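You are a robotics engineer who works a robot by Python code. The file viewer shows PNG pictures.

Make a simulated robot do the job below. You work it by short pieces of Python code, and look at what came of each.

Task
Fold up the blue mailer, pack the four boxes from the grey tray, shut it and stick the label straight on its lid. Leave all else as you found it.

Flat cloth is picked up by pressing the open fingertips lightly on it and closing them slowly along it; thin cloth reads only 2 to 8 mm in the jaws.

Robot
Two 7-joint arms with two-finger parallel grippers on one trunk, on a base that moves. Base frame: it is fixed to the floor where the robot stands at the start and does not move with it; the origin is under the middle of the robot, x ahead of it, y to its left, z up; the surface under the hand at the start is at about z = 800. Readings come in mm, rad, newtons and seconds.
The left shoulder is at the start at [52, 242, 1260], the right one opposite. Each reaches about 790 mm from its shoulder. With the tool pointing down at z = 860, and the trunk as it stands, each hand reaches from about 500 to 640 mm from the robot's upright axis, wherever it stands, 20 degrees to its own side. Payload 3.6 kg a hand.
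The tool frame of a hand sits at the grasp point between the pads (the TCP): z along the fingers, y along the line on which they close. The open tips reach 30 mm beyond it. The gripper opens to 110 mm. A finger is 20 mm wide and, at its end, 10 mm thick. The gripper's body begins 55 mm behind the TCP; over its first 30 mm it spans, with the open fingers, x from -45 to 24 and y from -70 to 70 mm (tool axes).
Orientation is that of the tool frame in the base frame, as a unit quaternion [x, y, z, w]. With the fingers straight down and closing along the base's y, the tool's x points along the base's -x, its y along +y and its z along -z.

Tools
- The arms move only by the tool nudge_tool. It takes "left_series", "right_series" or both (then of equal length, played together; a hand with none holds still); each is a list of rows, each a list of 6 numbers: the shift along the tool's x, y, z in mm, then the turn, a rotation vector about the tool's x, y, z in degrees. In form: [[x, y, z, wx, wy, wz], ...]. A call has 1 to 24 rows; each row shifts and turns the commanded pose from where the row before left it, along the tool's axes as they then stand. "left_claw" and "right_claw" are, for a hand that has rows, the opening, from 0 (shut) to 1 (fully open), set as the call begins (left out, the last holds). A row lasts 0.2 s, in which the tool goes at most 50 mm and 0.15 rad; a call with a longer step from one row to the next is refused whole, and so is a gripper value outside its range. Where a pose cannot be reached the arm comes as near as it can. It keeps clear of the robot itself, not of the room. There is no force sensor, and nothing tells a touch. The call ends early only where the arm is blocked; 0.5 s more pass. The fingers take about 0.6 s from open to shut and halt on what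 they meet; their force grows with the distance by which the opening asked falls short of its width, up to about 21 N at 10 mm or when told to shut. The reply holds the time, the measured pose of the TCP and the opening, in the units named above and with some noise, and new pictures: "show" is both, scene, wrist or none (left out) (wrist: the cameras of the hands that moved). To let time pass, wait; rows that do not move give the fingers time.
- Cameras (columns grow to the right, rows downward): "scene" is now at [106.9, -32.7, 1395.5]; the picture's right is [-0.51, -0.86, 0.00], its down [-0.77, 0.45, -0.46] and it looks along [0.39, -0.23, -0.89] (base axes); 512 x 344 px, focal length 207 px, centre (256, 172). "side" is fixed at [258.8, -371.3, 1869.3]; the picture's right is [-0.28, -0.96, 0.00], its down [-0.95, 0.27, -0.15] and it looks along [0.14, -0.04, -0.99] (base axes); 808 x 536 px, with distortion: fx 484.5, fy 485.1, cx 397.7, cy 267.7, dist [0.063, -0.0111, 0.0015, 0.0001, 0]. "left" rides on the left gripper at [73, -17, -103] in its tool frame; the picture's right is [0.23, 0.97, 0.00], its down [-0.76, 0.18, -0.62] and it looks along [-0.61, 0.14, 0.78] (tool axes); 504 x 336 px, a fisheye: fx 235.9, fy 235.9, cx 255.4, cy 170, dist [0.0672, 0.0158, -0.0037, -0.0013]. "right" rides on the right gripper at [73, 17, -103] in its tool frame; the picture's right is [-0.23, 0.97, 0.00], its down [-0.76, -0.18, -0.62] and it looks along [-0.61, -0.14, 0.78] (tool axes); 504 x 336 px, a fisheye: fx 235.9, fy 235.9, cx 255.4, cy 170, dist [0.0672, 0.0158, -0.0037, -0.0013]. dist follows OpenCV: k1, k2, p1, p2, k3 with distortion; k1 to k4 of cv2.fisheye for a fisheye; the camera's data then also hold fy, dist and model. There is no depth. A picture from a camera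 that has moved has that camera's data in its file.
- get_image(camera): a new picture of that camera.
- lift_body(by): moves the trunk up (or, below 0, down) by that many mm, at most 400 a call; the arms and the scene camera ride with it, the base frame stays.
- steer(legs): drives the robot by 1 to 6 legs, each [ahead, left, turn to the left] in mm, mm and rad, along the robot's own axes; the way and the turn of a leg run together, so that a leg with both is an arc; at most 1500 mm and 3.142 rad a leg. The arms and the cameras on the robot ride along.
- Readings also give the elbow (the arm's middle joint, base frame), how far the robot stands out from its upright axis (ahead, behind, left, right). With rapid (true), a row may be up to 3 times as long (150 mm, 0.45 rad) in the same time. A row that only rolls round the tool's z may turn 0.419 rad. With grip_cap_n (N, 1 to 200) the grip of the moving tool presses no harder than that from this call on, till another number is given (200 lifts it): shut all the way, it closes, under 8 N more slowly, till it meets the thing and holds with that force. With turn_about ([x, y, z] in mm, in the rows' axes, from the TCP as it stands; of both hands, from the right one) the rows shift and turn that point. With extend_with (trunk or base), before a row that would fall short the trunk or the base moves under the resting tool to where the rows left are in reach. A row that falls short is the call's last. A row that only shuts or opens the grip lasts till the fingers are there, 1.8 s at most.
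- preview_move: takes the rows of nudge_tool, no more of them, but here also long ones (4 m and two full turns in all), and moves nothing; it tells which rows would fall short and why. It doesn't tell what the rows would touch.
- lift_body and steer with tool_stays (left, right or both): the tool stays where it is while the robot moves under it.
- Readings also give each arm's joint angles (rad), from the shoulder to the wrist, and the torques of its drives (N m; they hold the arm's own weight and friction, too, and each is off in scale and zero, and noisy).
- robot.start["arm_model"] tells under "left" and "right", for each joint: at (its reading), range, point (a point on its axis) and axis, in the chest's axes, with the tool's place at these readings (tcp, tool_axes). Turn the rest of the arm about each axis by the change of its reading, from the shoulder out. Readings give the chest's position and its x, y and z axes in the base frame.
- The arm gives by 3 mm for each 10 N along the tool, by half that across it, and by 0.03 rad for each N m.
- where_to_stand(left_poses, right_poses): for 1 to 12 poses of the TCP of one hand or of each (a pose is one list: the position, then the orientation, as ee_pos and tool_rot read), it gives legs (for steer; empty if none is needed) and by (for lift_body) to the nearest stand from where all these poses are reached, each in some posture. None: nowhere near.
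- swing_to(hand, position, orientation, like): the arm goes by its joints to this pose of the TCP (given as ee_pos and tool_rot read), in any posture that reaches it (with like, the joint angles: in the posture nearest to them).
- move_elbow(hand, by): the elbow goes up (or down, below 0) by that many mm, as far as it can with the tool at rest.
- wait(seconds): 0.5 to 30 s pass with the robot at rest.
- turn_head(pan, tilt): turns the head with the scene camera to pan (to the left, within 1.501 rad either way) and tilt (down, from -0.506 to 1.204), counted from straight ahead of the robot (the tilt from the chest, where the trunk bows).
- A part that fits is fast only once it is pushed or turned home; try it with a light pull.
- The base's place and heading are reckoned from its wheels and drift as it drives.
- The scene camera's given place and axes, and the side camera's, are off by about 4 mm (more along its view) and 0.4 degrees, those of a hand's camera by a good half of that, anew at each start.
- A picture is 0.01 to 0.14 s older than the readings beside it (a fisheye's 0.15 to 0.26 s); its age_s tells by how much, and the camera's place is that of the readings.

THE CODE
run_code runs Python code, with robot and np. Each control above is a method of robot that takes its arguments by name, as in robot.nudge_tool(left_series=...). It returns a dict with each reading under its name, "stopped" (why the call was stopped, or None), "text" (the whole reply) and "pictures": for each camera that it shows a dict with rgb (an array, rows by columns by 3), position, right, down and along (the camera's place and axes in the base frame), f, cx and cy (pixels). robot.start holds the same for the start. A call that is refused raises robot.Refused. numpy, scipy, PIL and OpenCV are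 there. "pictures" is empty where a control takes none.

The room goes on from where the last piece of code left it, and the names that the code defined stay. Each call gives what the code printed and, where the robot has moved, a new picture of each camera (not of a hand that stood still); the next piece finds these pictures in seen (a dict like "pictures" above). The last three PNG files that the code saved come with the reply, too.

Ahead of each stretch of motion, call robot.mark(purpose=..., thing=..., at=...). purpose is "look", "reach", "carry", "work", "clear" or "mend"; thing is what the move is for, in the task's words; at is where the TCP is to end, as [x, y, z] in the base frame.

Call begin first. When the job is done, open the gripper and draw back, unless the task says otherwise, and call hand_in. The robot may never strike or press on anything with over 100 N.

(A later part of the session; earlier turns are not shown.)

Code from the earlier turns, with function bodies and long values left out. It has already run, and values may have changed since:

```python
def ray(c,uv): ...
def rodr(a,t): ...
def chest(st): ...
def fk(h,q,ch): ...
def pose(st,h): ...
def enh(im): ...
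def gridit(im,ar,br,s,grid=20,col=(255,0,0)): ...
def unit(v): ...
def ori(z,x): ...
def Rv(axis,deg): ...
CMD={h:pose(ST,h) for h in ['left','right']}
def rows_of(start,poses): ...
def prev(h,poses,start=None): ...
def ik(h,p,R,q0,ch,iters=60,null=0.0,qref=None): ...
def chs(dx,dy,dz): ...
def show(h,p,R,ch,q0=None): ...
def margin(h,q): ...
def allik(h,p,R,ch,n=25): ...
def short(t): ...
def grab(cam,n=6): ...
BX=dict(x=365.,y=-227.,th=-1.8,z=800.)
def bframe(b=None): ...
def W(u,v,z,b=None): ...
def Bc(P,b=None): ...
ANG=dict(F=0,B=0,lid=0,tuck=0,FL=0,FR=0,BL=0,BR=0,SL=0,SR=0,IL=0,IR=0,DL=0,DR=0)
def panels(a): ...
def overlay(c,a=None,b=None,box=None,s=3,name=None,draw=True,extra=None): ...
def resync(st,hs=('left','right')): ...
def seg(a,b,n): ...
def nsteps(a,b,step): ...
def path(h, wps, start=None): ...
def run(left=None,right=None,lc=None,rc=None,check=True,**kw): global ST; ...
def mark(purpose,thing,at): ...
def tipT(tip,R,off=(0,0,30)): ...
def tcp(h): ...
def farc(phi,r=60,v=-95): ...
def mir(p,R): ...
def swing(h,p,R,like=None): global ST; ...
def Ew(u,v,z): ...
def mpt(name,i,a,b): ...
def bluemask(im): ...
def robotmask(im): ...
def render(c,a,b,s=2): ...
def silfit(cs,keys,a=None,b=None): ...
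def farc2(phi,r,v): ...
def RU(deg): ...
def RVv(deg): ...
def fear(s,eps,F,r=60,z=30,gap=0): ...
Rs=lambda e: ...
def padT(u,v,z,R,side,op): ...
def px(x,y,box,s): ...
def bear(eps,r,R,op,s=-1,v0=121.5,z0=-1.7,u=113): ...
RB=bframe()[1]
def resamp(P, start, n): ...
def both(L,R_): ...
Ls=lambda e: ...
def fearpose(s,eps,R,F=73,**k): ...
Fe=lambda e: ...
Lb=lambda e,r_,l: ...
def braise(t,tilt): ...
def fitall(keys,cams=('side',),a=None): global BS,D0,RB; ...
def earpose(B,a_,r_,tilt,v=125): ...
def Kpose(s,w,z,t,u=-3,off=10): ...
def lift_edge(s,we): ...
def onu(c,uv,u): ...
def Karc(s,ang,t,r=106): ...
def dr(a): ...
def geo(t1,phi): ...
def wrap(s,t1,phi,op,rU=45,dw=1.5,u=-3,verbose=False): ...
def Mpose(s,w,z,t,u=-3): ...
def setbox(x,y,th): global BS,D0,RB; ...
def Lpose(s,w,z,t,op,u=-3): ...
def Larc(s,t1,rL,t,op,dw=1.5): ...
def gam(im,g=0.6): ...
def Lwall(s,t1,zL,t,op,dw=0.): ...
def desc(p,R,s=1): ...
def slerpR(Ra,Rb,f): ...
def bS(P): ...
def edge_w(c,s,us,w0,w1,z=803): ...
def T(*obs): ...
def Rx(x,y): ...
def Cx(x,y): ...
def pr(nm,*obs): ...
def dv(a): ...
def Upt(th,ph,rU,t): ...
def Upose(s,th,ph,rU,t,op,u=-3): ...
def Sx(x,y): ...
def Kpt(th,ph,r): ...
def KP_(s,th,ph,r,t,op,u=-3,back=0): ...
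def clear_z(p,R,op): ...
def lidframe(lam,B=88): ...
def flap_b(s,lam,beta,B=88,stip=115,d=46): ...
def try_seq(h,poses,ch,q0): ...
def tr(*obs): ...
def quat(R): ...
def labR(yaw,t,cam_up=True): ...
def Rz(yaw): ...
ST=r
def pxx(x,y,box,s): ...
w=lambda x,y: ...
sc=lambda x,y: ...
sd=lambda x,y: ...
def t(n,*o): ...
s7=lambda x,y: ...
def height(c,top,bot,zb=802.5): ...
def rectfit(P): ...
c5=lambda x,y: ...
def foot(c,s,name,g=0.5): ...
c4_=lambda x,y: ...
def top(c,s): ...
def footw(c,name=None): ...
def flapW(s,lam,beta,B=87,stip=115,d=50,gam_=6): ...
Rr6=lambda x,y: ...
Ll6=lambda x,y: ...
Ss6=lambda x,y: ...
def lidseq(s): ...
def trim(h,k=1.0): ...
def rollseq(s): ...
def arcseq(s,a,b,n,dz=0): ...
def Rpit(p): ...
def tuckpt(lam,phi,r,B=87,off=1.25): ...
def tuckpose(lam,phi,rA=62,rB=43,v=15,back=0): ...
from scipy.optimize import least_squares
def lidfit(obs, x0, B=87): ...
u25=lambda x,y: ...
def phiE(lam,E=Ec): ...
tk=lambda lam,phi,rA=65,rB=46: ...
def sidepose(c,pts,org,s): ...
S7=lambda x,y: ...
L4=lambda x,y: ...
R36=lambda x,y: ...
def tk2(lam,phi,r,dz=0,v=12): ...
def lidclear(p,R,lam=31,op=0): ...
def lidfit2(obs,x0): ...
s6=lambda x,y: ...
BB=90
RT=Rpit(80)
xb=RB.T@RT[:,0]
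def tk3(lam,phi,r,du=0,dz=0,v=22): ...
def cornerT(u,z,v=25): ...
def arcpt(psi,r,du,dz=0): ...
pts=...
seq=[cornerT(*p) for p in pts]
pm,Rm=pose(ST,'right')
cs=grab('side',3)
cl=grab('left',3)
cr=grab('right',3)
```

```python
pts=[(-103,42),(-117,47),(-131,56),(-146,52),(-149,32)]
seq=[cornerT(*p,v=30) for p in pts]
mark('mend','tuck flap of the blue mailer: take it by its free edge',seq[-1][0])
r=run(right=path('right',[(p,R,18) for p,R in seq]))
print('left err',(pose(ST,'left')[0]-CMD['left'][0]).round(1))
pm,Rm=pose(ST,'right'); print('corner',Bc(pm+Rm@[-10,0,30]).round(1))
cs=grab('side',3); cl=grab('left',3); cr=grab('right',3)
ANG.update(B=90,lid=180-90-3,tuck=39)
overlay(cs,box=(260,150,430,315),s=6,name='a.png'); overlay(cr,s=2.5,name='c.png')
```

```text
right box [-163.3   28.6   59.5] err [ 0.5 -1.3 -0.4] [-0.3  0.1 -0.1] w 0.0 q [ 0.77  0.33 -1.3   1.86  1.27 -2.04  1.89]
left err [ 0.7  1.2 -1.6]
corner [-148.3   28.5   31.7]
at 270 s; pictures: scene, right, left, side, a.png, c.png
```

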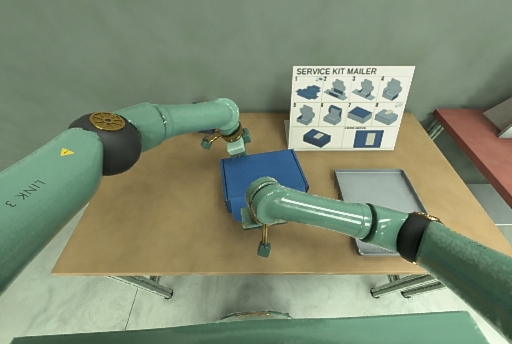

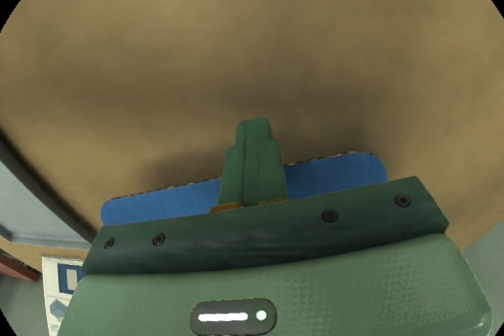

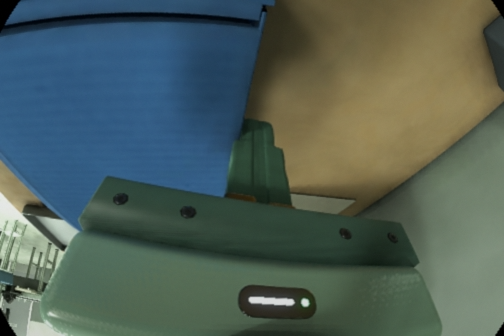

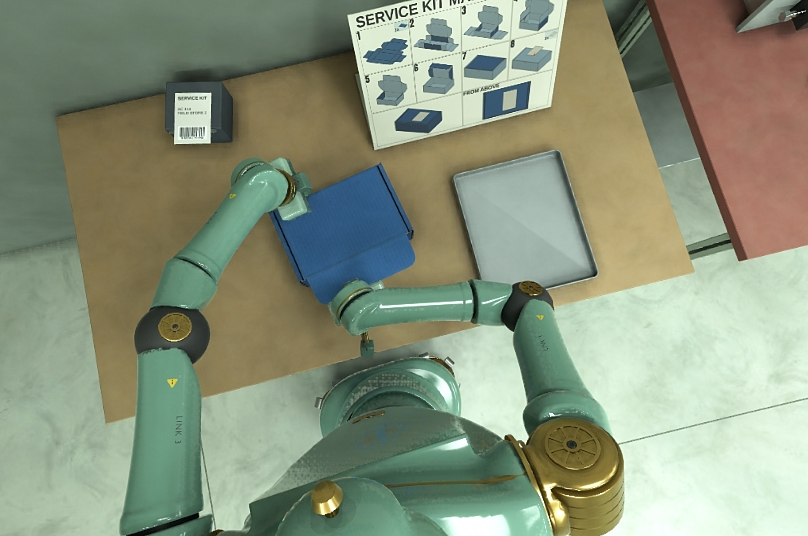

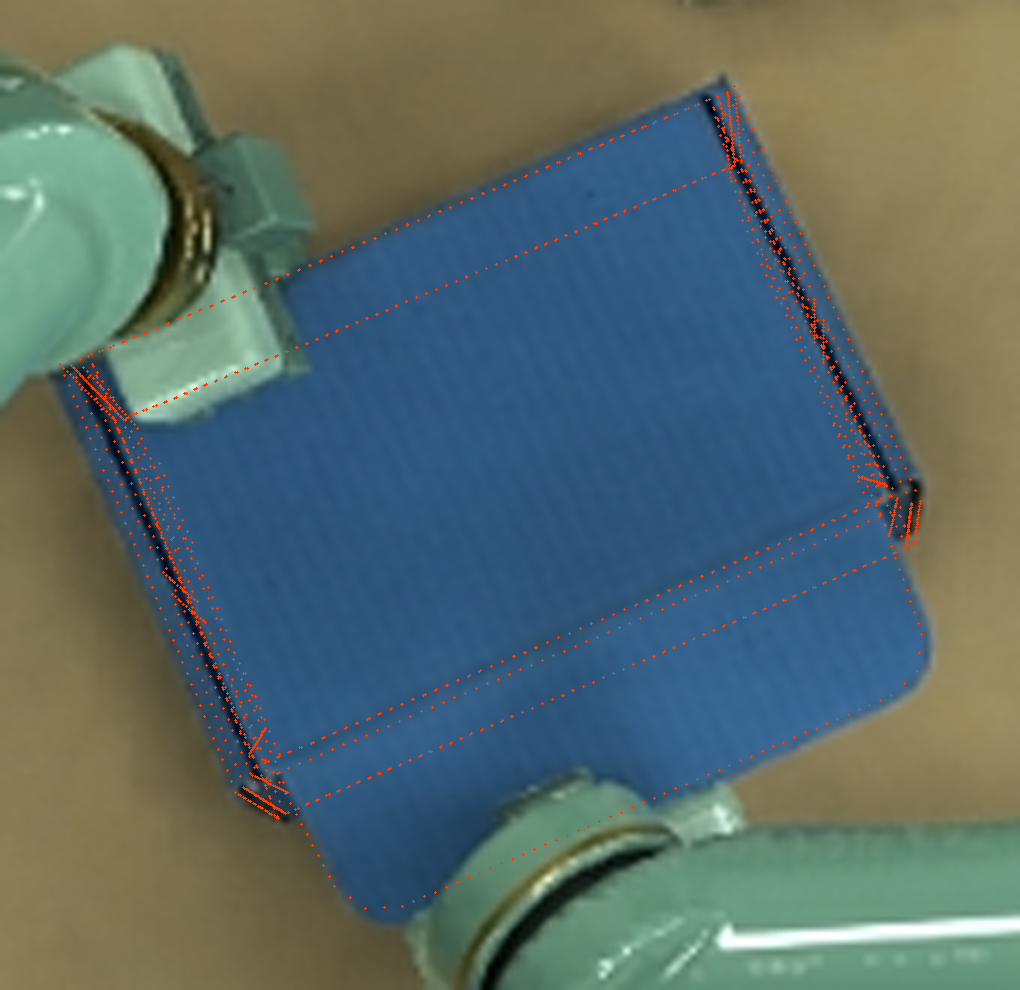

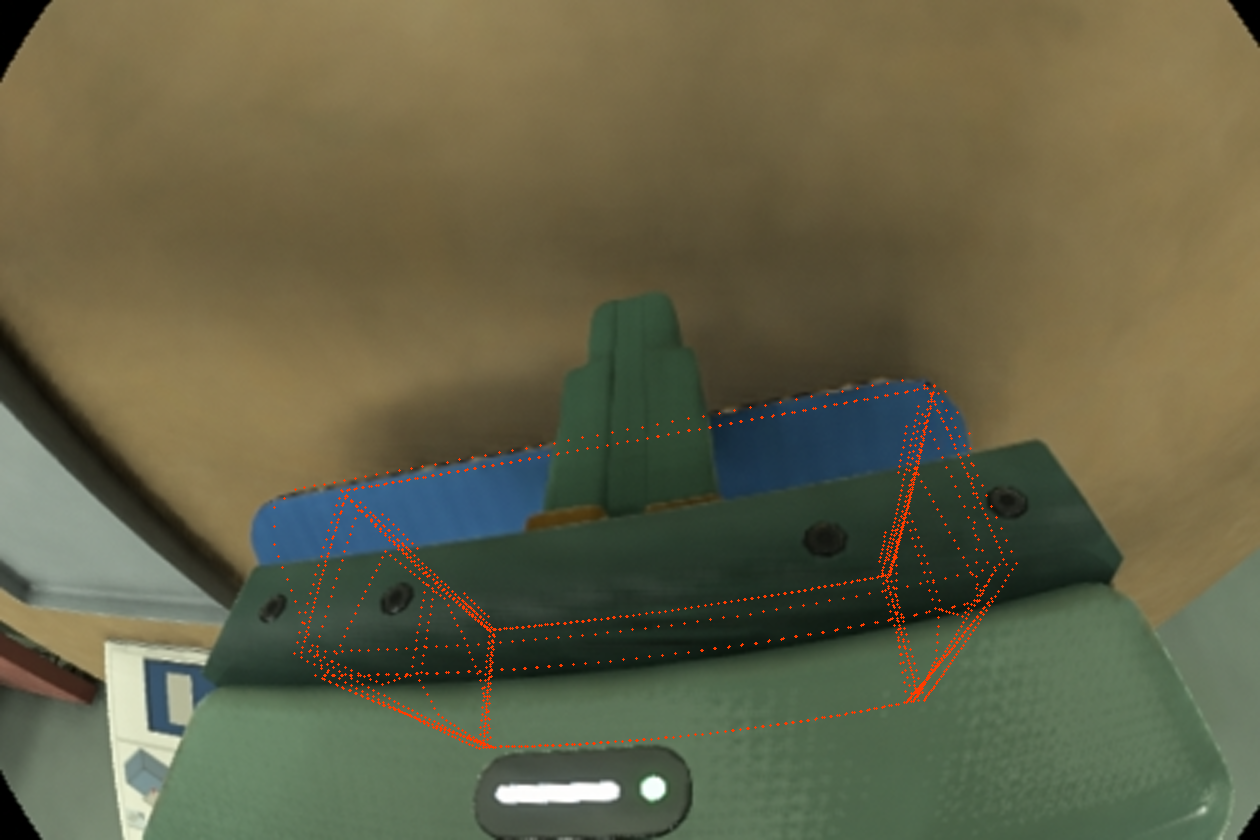

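```python
def linefit(obs,x0):
    def res(x):
        out=[]
        for c,uv in obs:
            A,Bb=W(x[0],-50,x[1]),W(x[0],50,x[1]); d=ray(c,uv); n=np.cross(d,Bb-A); n/=np.linalg.norm(n); out.append((A-c['position'])@n)
        return out
    s=least_squares(res,x0); return s.x.round(1),np.round(s.fun,1)
print('tip',linefit([(cr,u25(450,461)),(cr,u25(800,394)),(cs,s6(780,759)),(cs,s6(880,709)),(cs,s6(410,921))],[-138,45]))
print(lidfit2([(cr,u25(450,461),'tip'),(cr,u25(800,394),'tip'),(cs,s6(780,759),'tip'),(cs,s6(410,921),'tip'),(cs,s6(400,708),'crease'),(cs,s6(800,530),'crease')],[3,35]))
print(sidepose(cs,[(55,372),(724,74),(922,484),(232,795)],(260,150),6),BX)
```

```text
tip (array([-141.4,   47.4]), array([-0.5,  0.5,  0.5, -1.8,  1.3]))
(array([-1. , 21.1,  2.8,  0. ]), array([-0.5,  0.5, -0.4,  0.4,  1.2, -1.2,  0. ]))
(array([ 532.1, -325.8,  879. ]), np.float64(8.77), np.float64(8.37), np.float64(163.5), np.float64(258.9)) {'x': 530.2, 'y': -326.7, 'th': 7.35, 'z': 801.0}
at 270 s; pictures: none, as the robot has not moved
```

```python
setbox(532.9,-327.4,8.35); BB=91.7
RT=Rpit(80); xb=RB.T@RT[:,0]; zb=RB.T@RT[:,2]
pl_,Rl_=pose(ST,'left'); print('left tip',Bc(pl_+30*Rl_[:,2]).round(1)); print('edge model',tuckpt(1.5,30,72,BB,1.25).round(1))
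def edgeT(lam,phi,du=0,delta=13,v=42):
    e=tuckpt(lam,phi,72,BB,1.0); tip=e+delta*zb+10*xb+[du,0,0]; tip[1]=v
    return tipT(W(*tip),RT),RT
seq=[edgeT(1.5,30,-1,v=40),edgeT(3,35,1),edgeT(6,41,1.5),edgeT(10,50,2),edgeT(15,62,2.5)]
print([Bc(p+R@[-10,0,30])[[0,2]].round(1).tolist() for p,R in seq])
mark('work','tuck flap of the blue mailer: lift the lid by its edge and fold it',edgeT(33,99,3)[0])
r=run(right=path('right',[(p,R,12) for p,R in seq]))
print('left err',(pose(ST,'left')[0]-CMD['left'][0]).round(1))
cs=grab('side',3); cl=grab('left',3); cr=grab('right',3)
ANG.update(B=91,lid=180-91-15,tuck=62)
overlay(cs,box=(260,150,430,315),s=6,name='a.png'); overlay(cl,s=2.5,name='b.png'); overlay(cr,s=2.5,name='c.png')
```

```text
left tip [91.5 41.5 61.4]
edge model [-144.3    0.    48.2]
[[-142.9, 35.2], [-138.6, 35.5], [-135.4, 40.7], [-129.6, 46.6], [-120.1, 53.8]]
right box [-137.6   42.    80.9] err [-2.3 -0.3 -0.7] [-0.3  0.2 -0.1] w 0.0 q [ 0.84  0.28 -1.26  1.79  1.35 -2.07  1.86]
left err [ 2.8  1.3 -1.5]
at 272 s; pictures: scene, right, side, a.png, b.png, c.png
```

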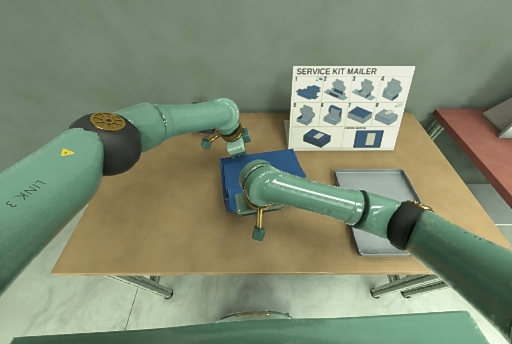

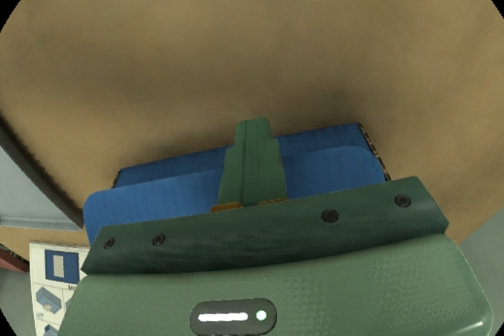

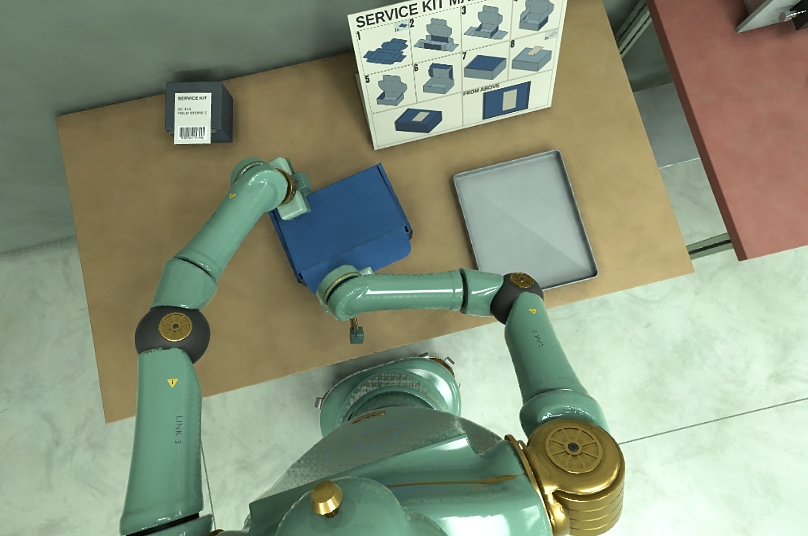

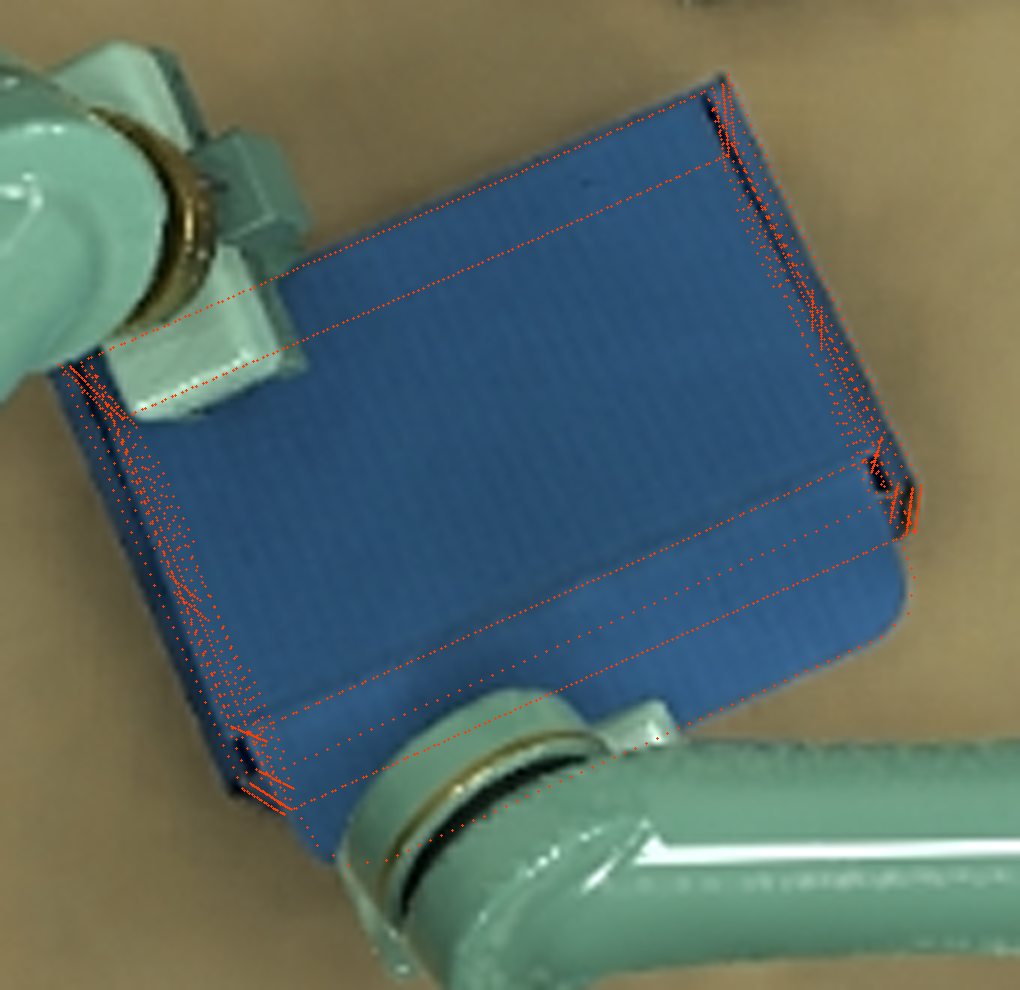

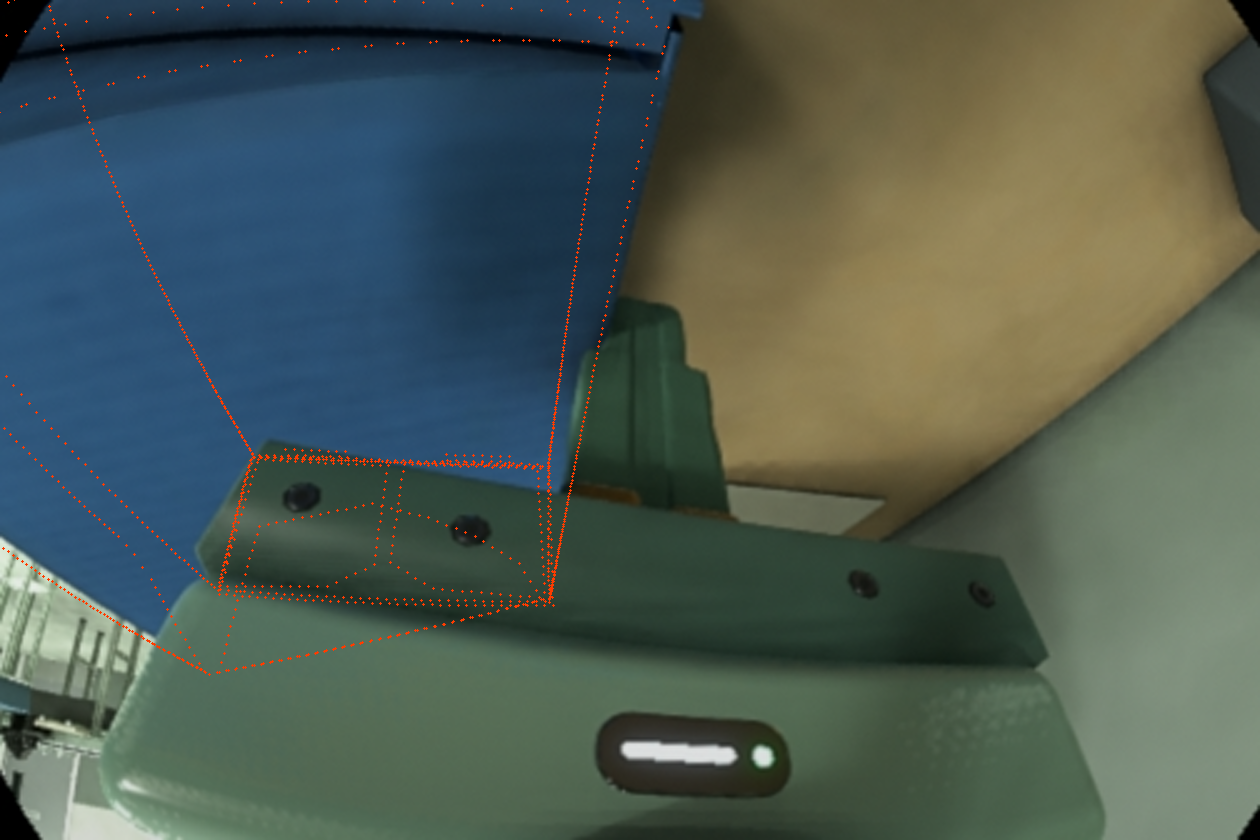

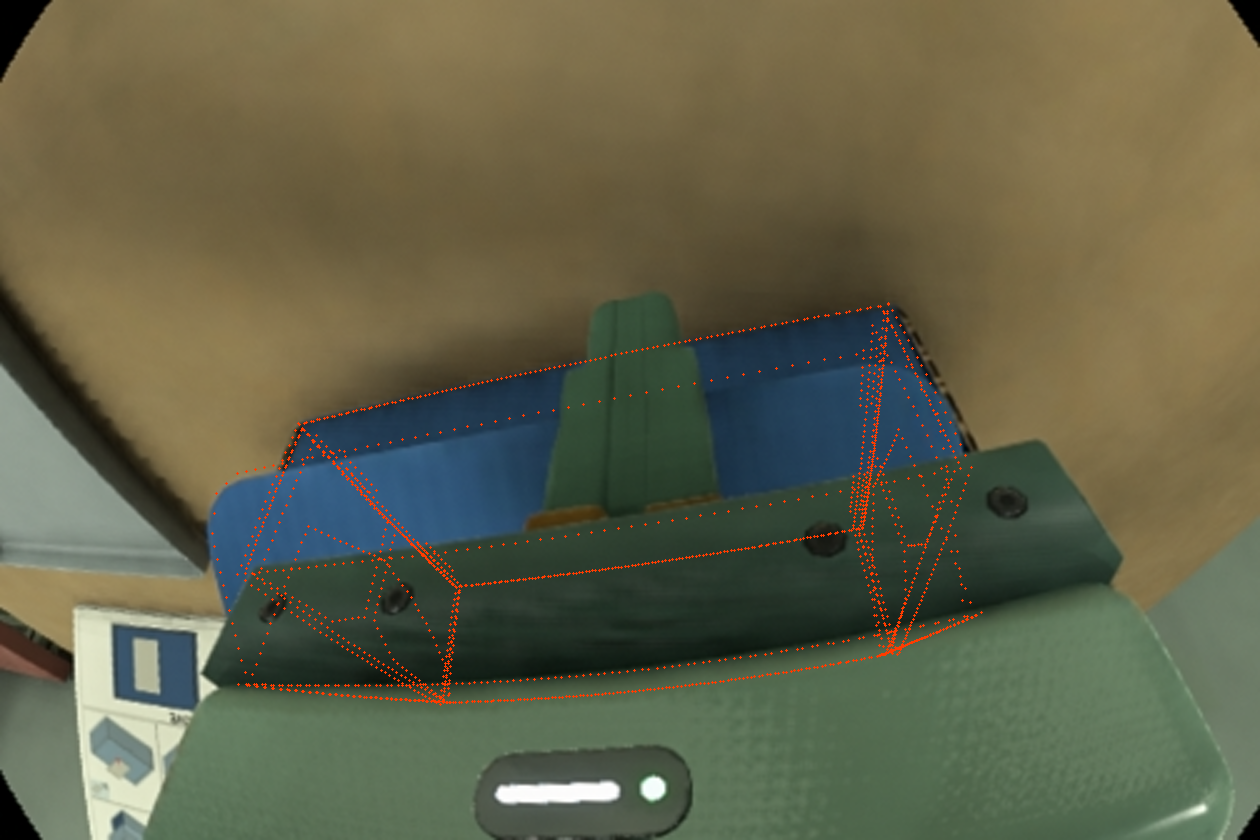

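```python
seq=[edgeT(20.5,73,2.8),edgeT(26,84,3),edgeT(30,93,3.3),edgeT(32.5,101,3.5)]
print([Bc(p+R@[-10,0,30])[[0,2]].round(1).tolist() for p,R in seq], lidclear(*pose(ST,'left'),lam=32.5))
r=run(right=path('right',[(p,R,15) for p,R in seq]))
print('left err',(pose(ST,'left')[0]-CMD['left'][0]).round(1))
cs=grab('side',3); cl=grab('left',3); cr=grab('right',3)
ANG.update(B=90.5,lid=180-90.5-32.5,tuck=101)
overlay(cs,box=(260,150,430,315),s=6,name='a.png'); overlay(cl,s=2.5,name='b.png'); overlay(cr,s=2.5,name='c.png')
```

```text
[[-110.0, 63.8], [-98.1, 73.9], [-87.1, 80.5], [-77.1, 83.5]] 5.6
right box [-92.7  41.1 110.5] err [-0.4 -1.  -0.8] [-0.3  0.2 -0.1] w 0.0 q [ 0.94  0.22 -1.21  1.68  1.44 -2.09  1.79]
left err [ 2.4  1.1 -1.4]
at 273 s; pictures: scene, right, side, a.png, b.png, c.png
```

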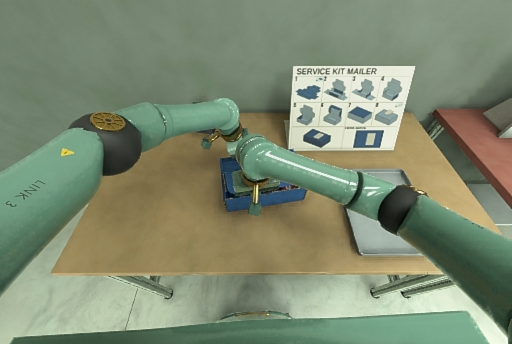

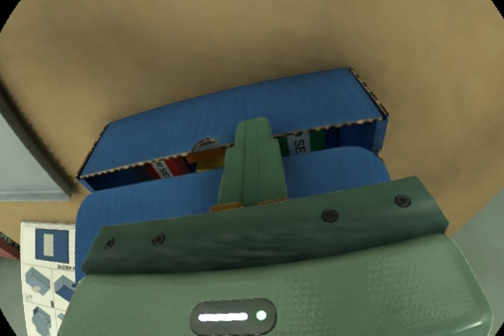

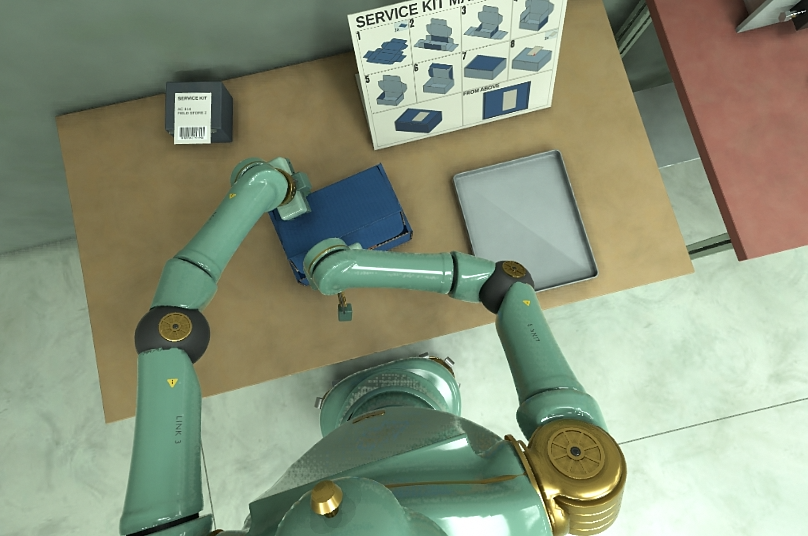

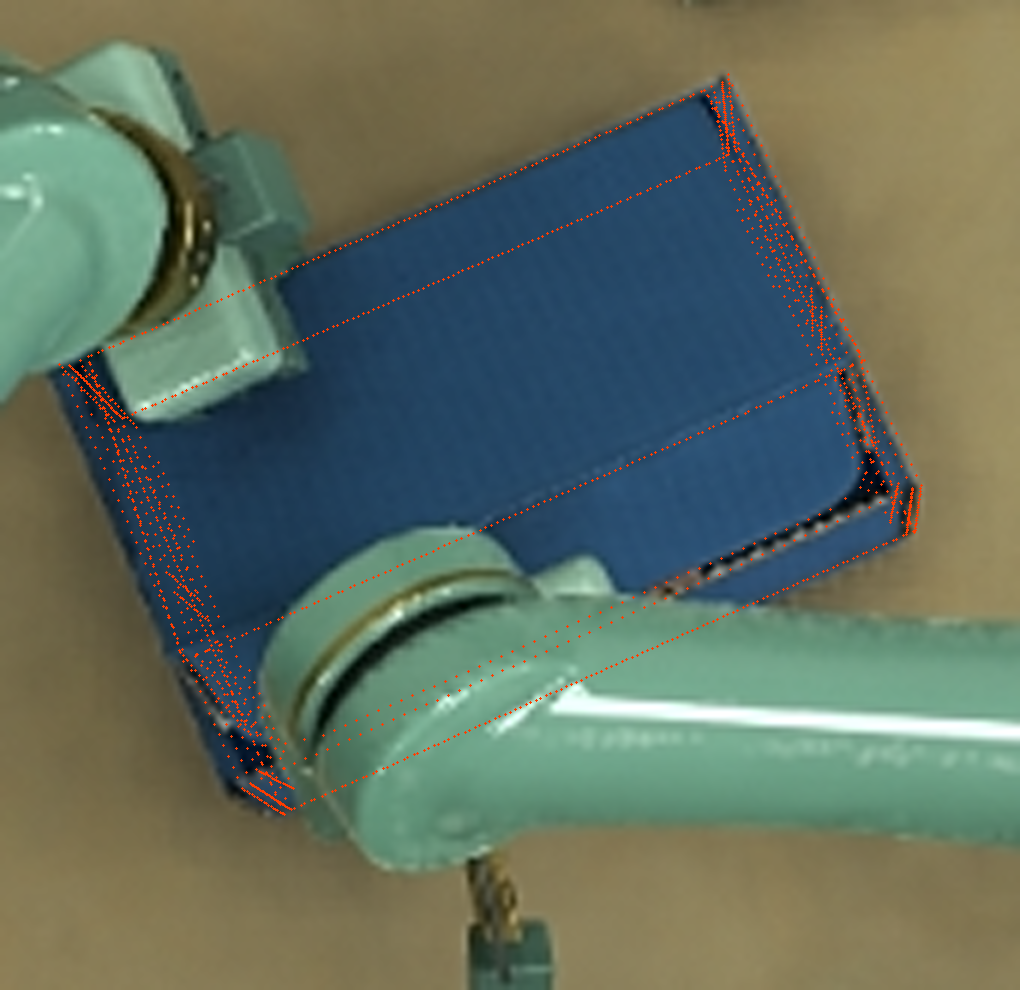

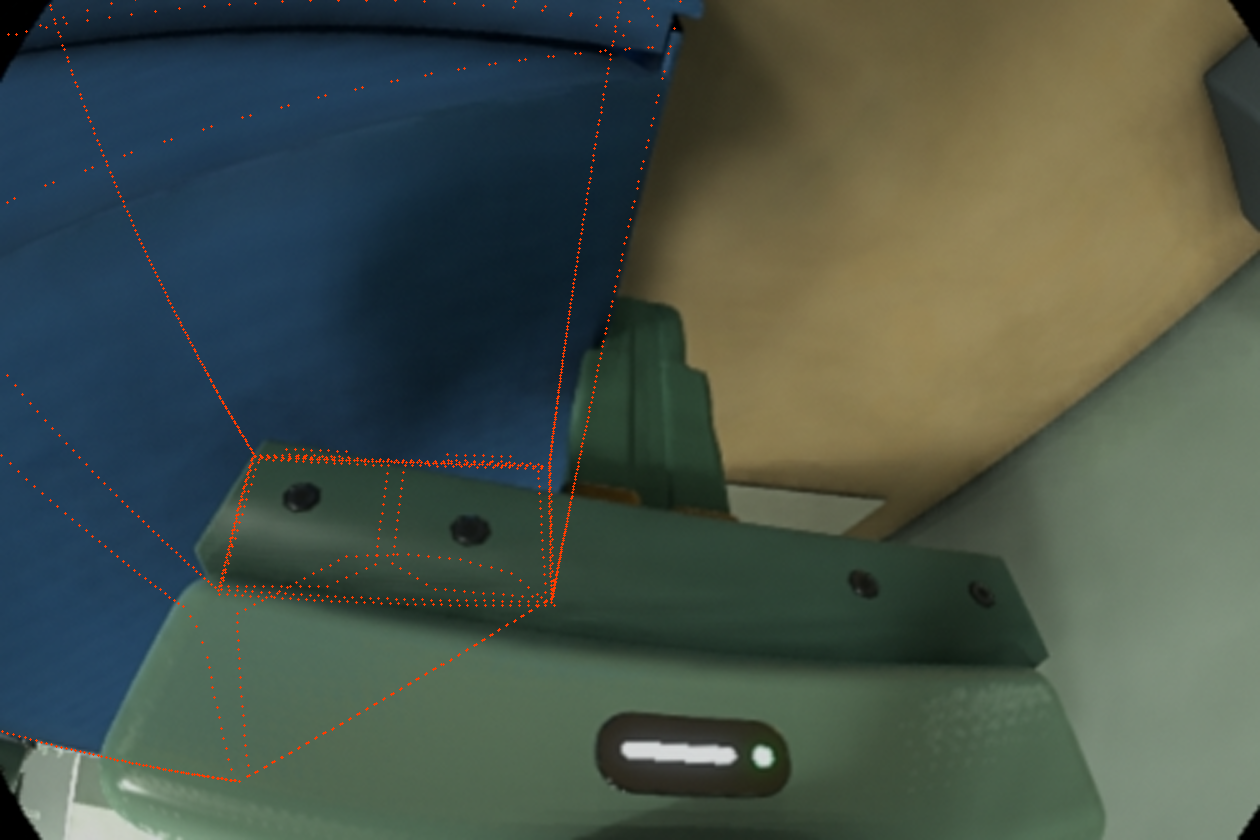

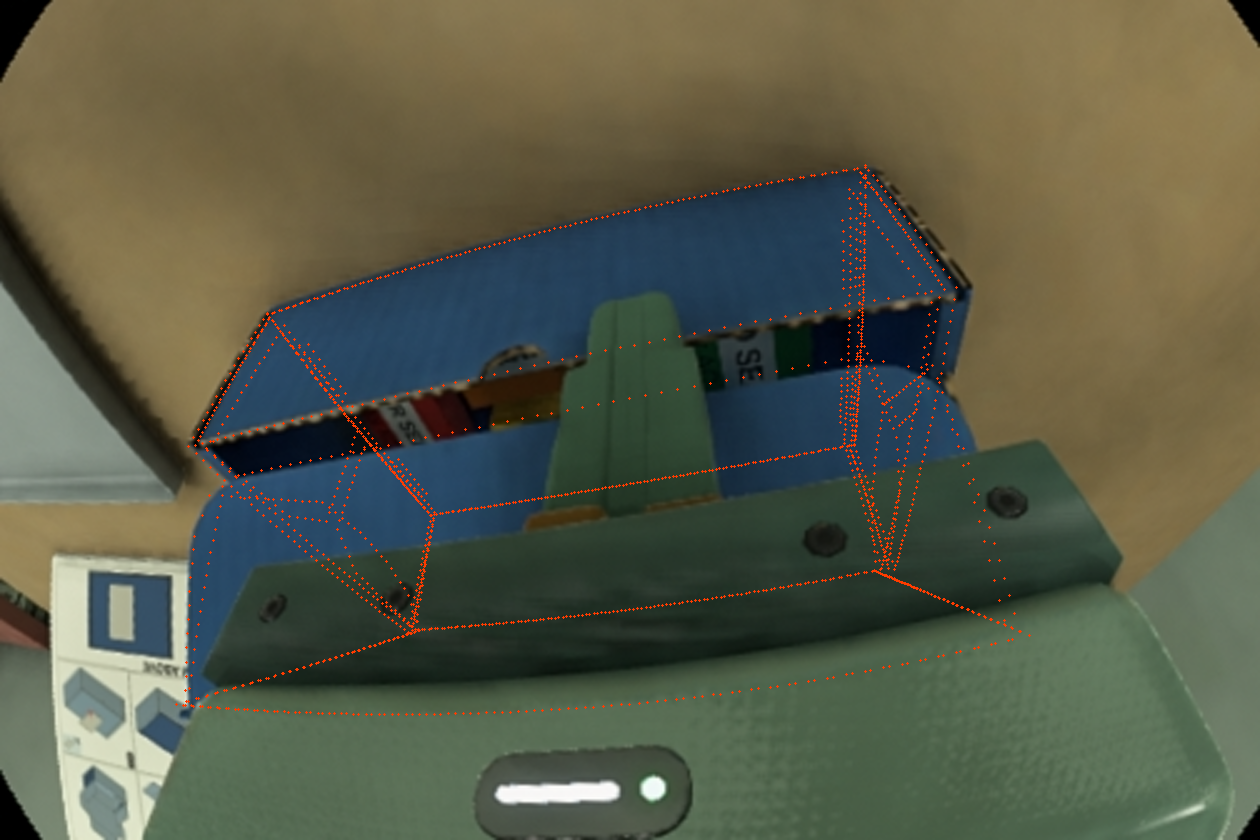

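```python
pts=[(-74.5,94),(-74,106),(-70,118),(-65.5,130)]
seq=[cornerT(*p,v=42) for p in pts]
r=run(right=path('right',[(p,R,13) for p,R in seq]))
print('left err',(pose(ST,'left')[0]-CMD['left'][0]).round(1))
pm,Rm=pose(ST,'right'); print('corner',Bc(pm+Rm@[-10,0,30]).round(1))
cs=grab('side',3); cl=grab('left',3); cr=grab('right',3)
ANG.update(B=90.5,lid=180-90.5-36,tuck=104)
overlay(cs,box=(260,150,430,315),s=6,name='a.png'); overlay(cr,s=2.5,name='c.png')
```

```text
right box [-83.1  41.9 154.8] err [-3.  -0.5 -3.1] [-0.4  0.3 -0.1] w 0.0 q [ 1.04  0.22 -1.19  1.7   1.6  -2.19  1.88]
left err [1.1 2.5 4.5]
corner [-68.2  41.7 126.9]
at 275 s; pictures: scene, right, left, side, a.png, c.png
```

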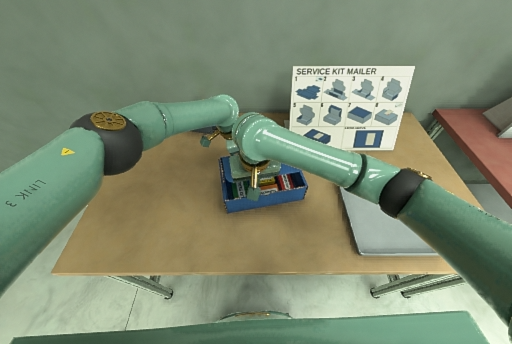

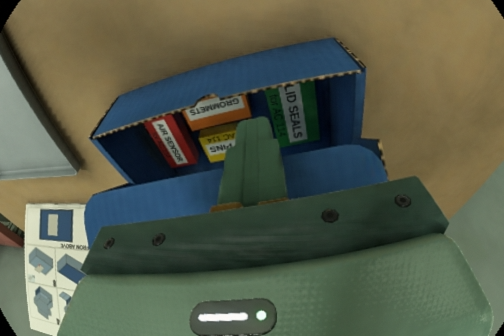

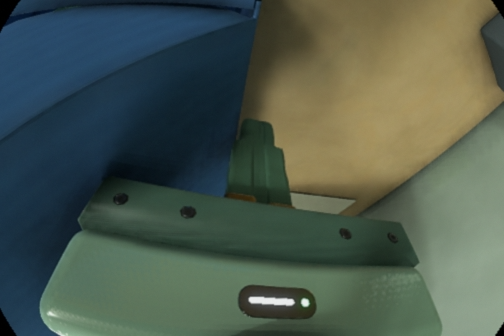

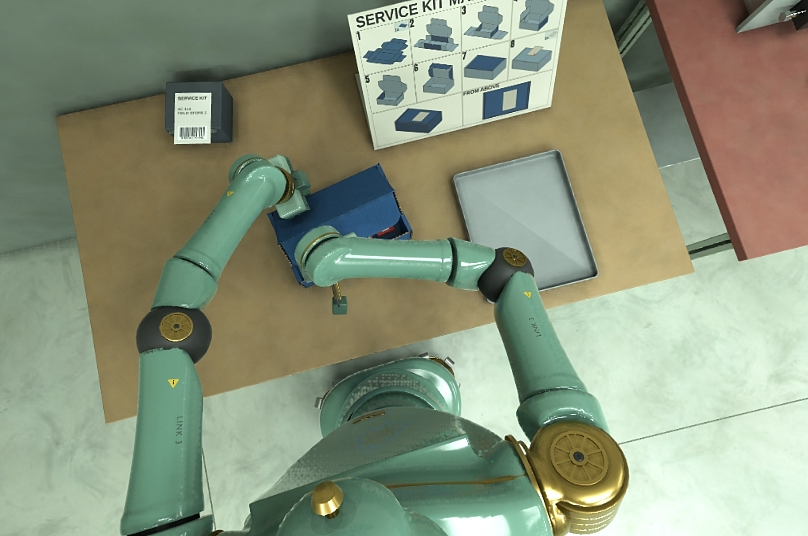

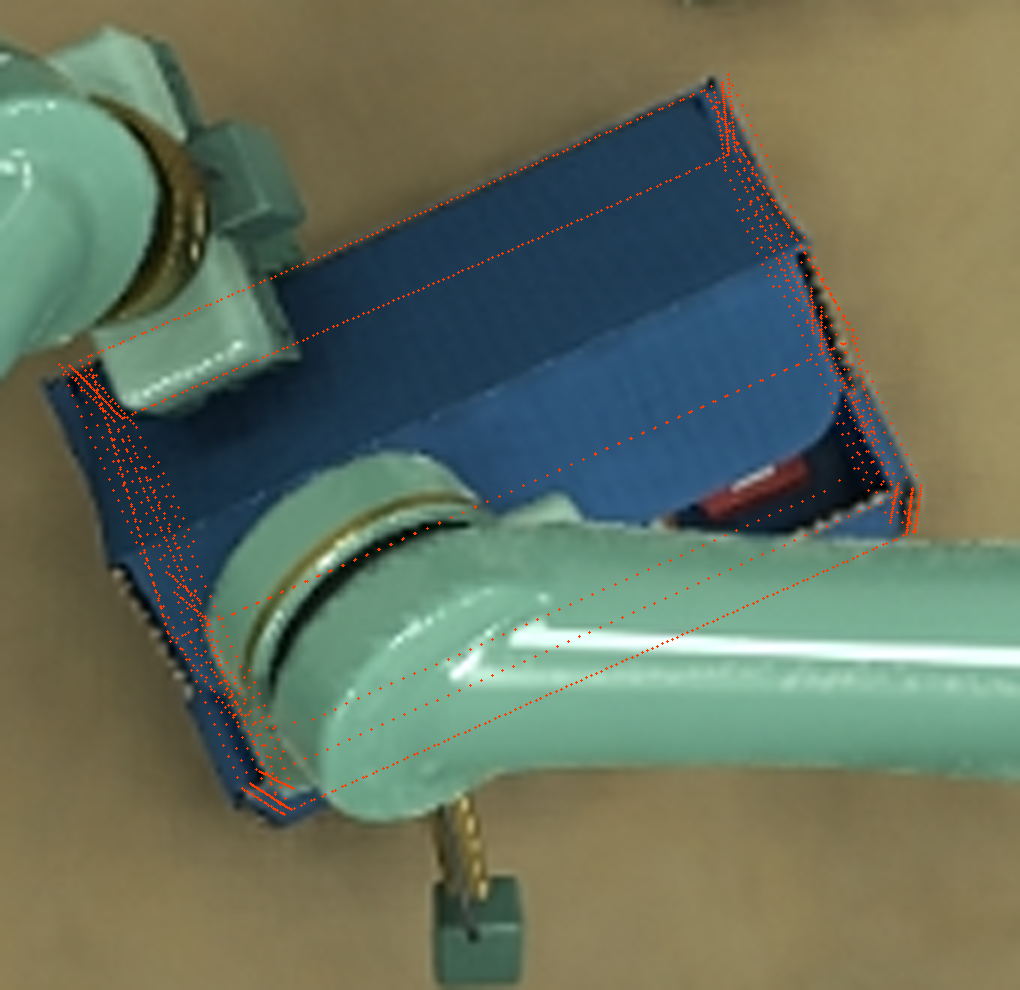

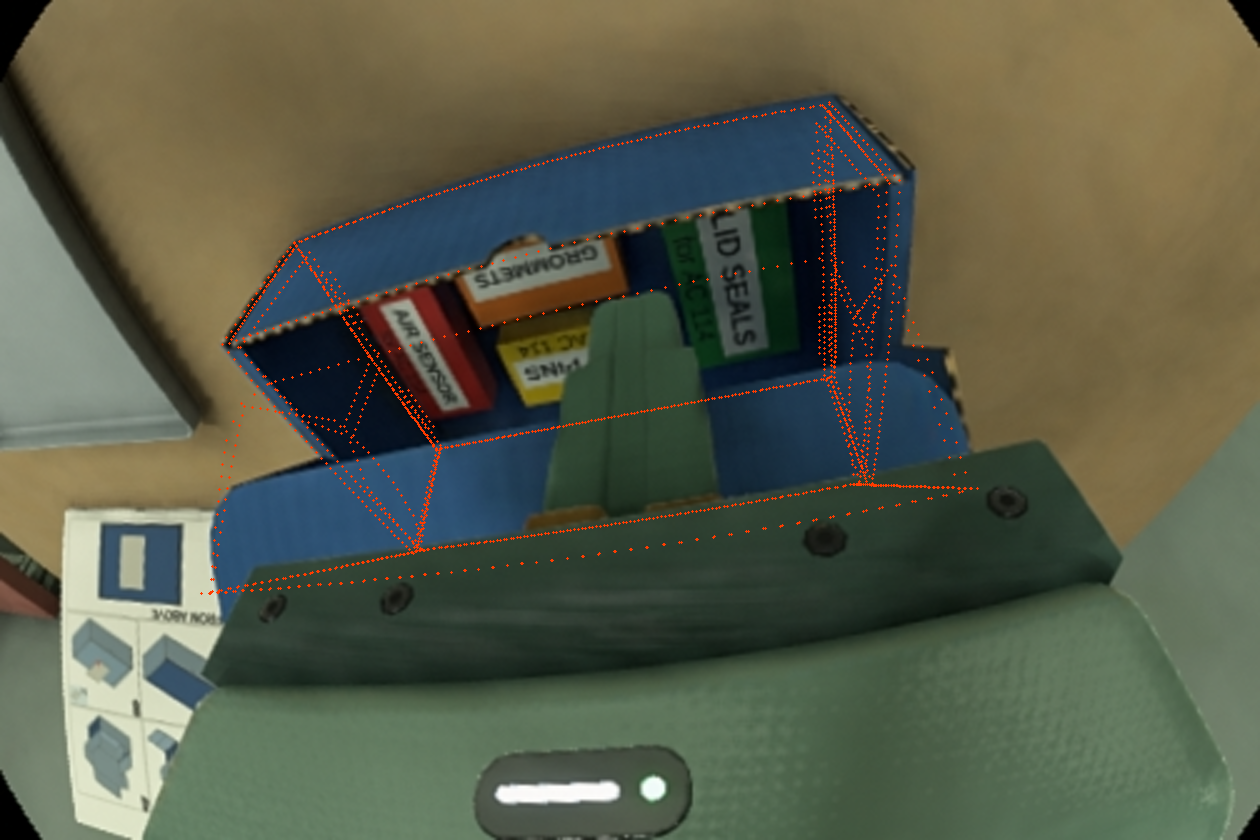

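```python
seq=[edgeT(44,95,1.5),edgeT(39,84,1.5),edgeT(36,72,1),edgeT(34.5,60,0),edgeT(34,50,0)]
print([Bc(p+R@[-10,0,30])[[0,2]].round(1).tolist() for p,R in seq])
seq+=[cornerT(-131,140,42),cornerT(-126,160,42)]
mark('mend','tuck flap of the blue mailer: change from its edge to its face',seq[-1][0])
r=run(right=path('right',[(p,R,20) for p,R in seq]))
print('left err',(pose(ST,'left')[0]-CMD['left'][0]).round(1))
pm,Rm=pose(ST,'right'); print('corner',Bc(pm+Rm@[-10,0,30]).round(1))
cs=grab('side',3); cl=grab('left',3); cr=grab('right',3)
ANG.update(B=90.5,lid=180-90.5-34,tuck=60)
overlay(cs,box=(260,150,430,315),s=6,name='a.png'); overlay(cl,s=2.5,name='b.png'); overlay(cr,s=2.5,name='c.png')
```

```text
[[-78.1, 119.9], [-92.8, 114.6], [-105.6, 116.7], [-115.6, 124.7], [-120.5, 134.8]]
right box [-142.1   39.9  187.8] err [-1.2 -2.3 -0.1] [-0.  -0.  -0.1] w 0.0 q [ 1.11  0.3  -1.28  1.98  1.78 -2.31  2.19]
left err [ 0.1  0.3 -2. ]
corner [-127.1   39.8  160. ]
at 277 s; pictures: scene, right, left, side, a.png, b.png, c.png
```

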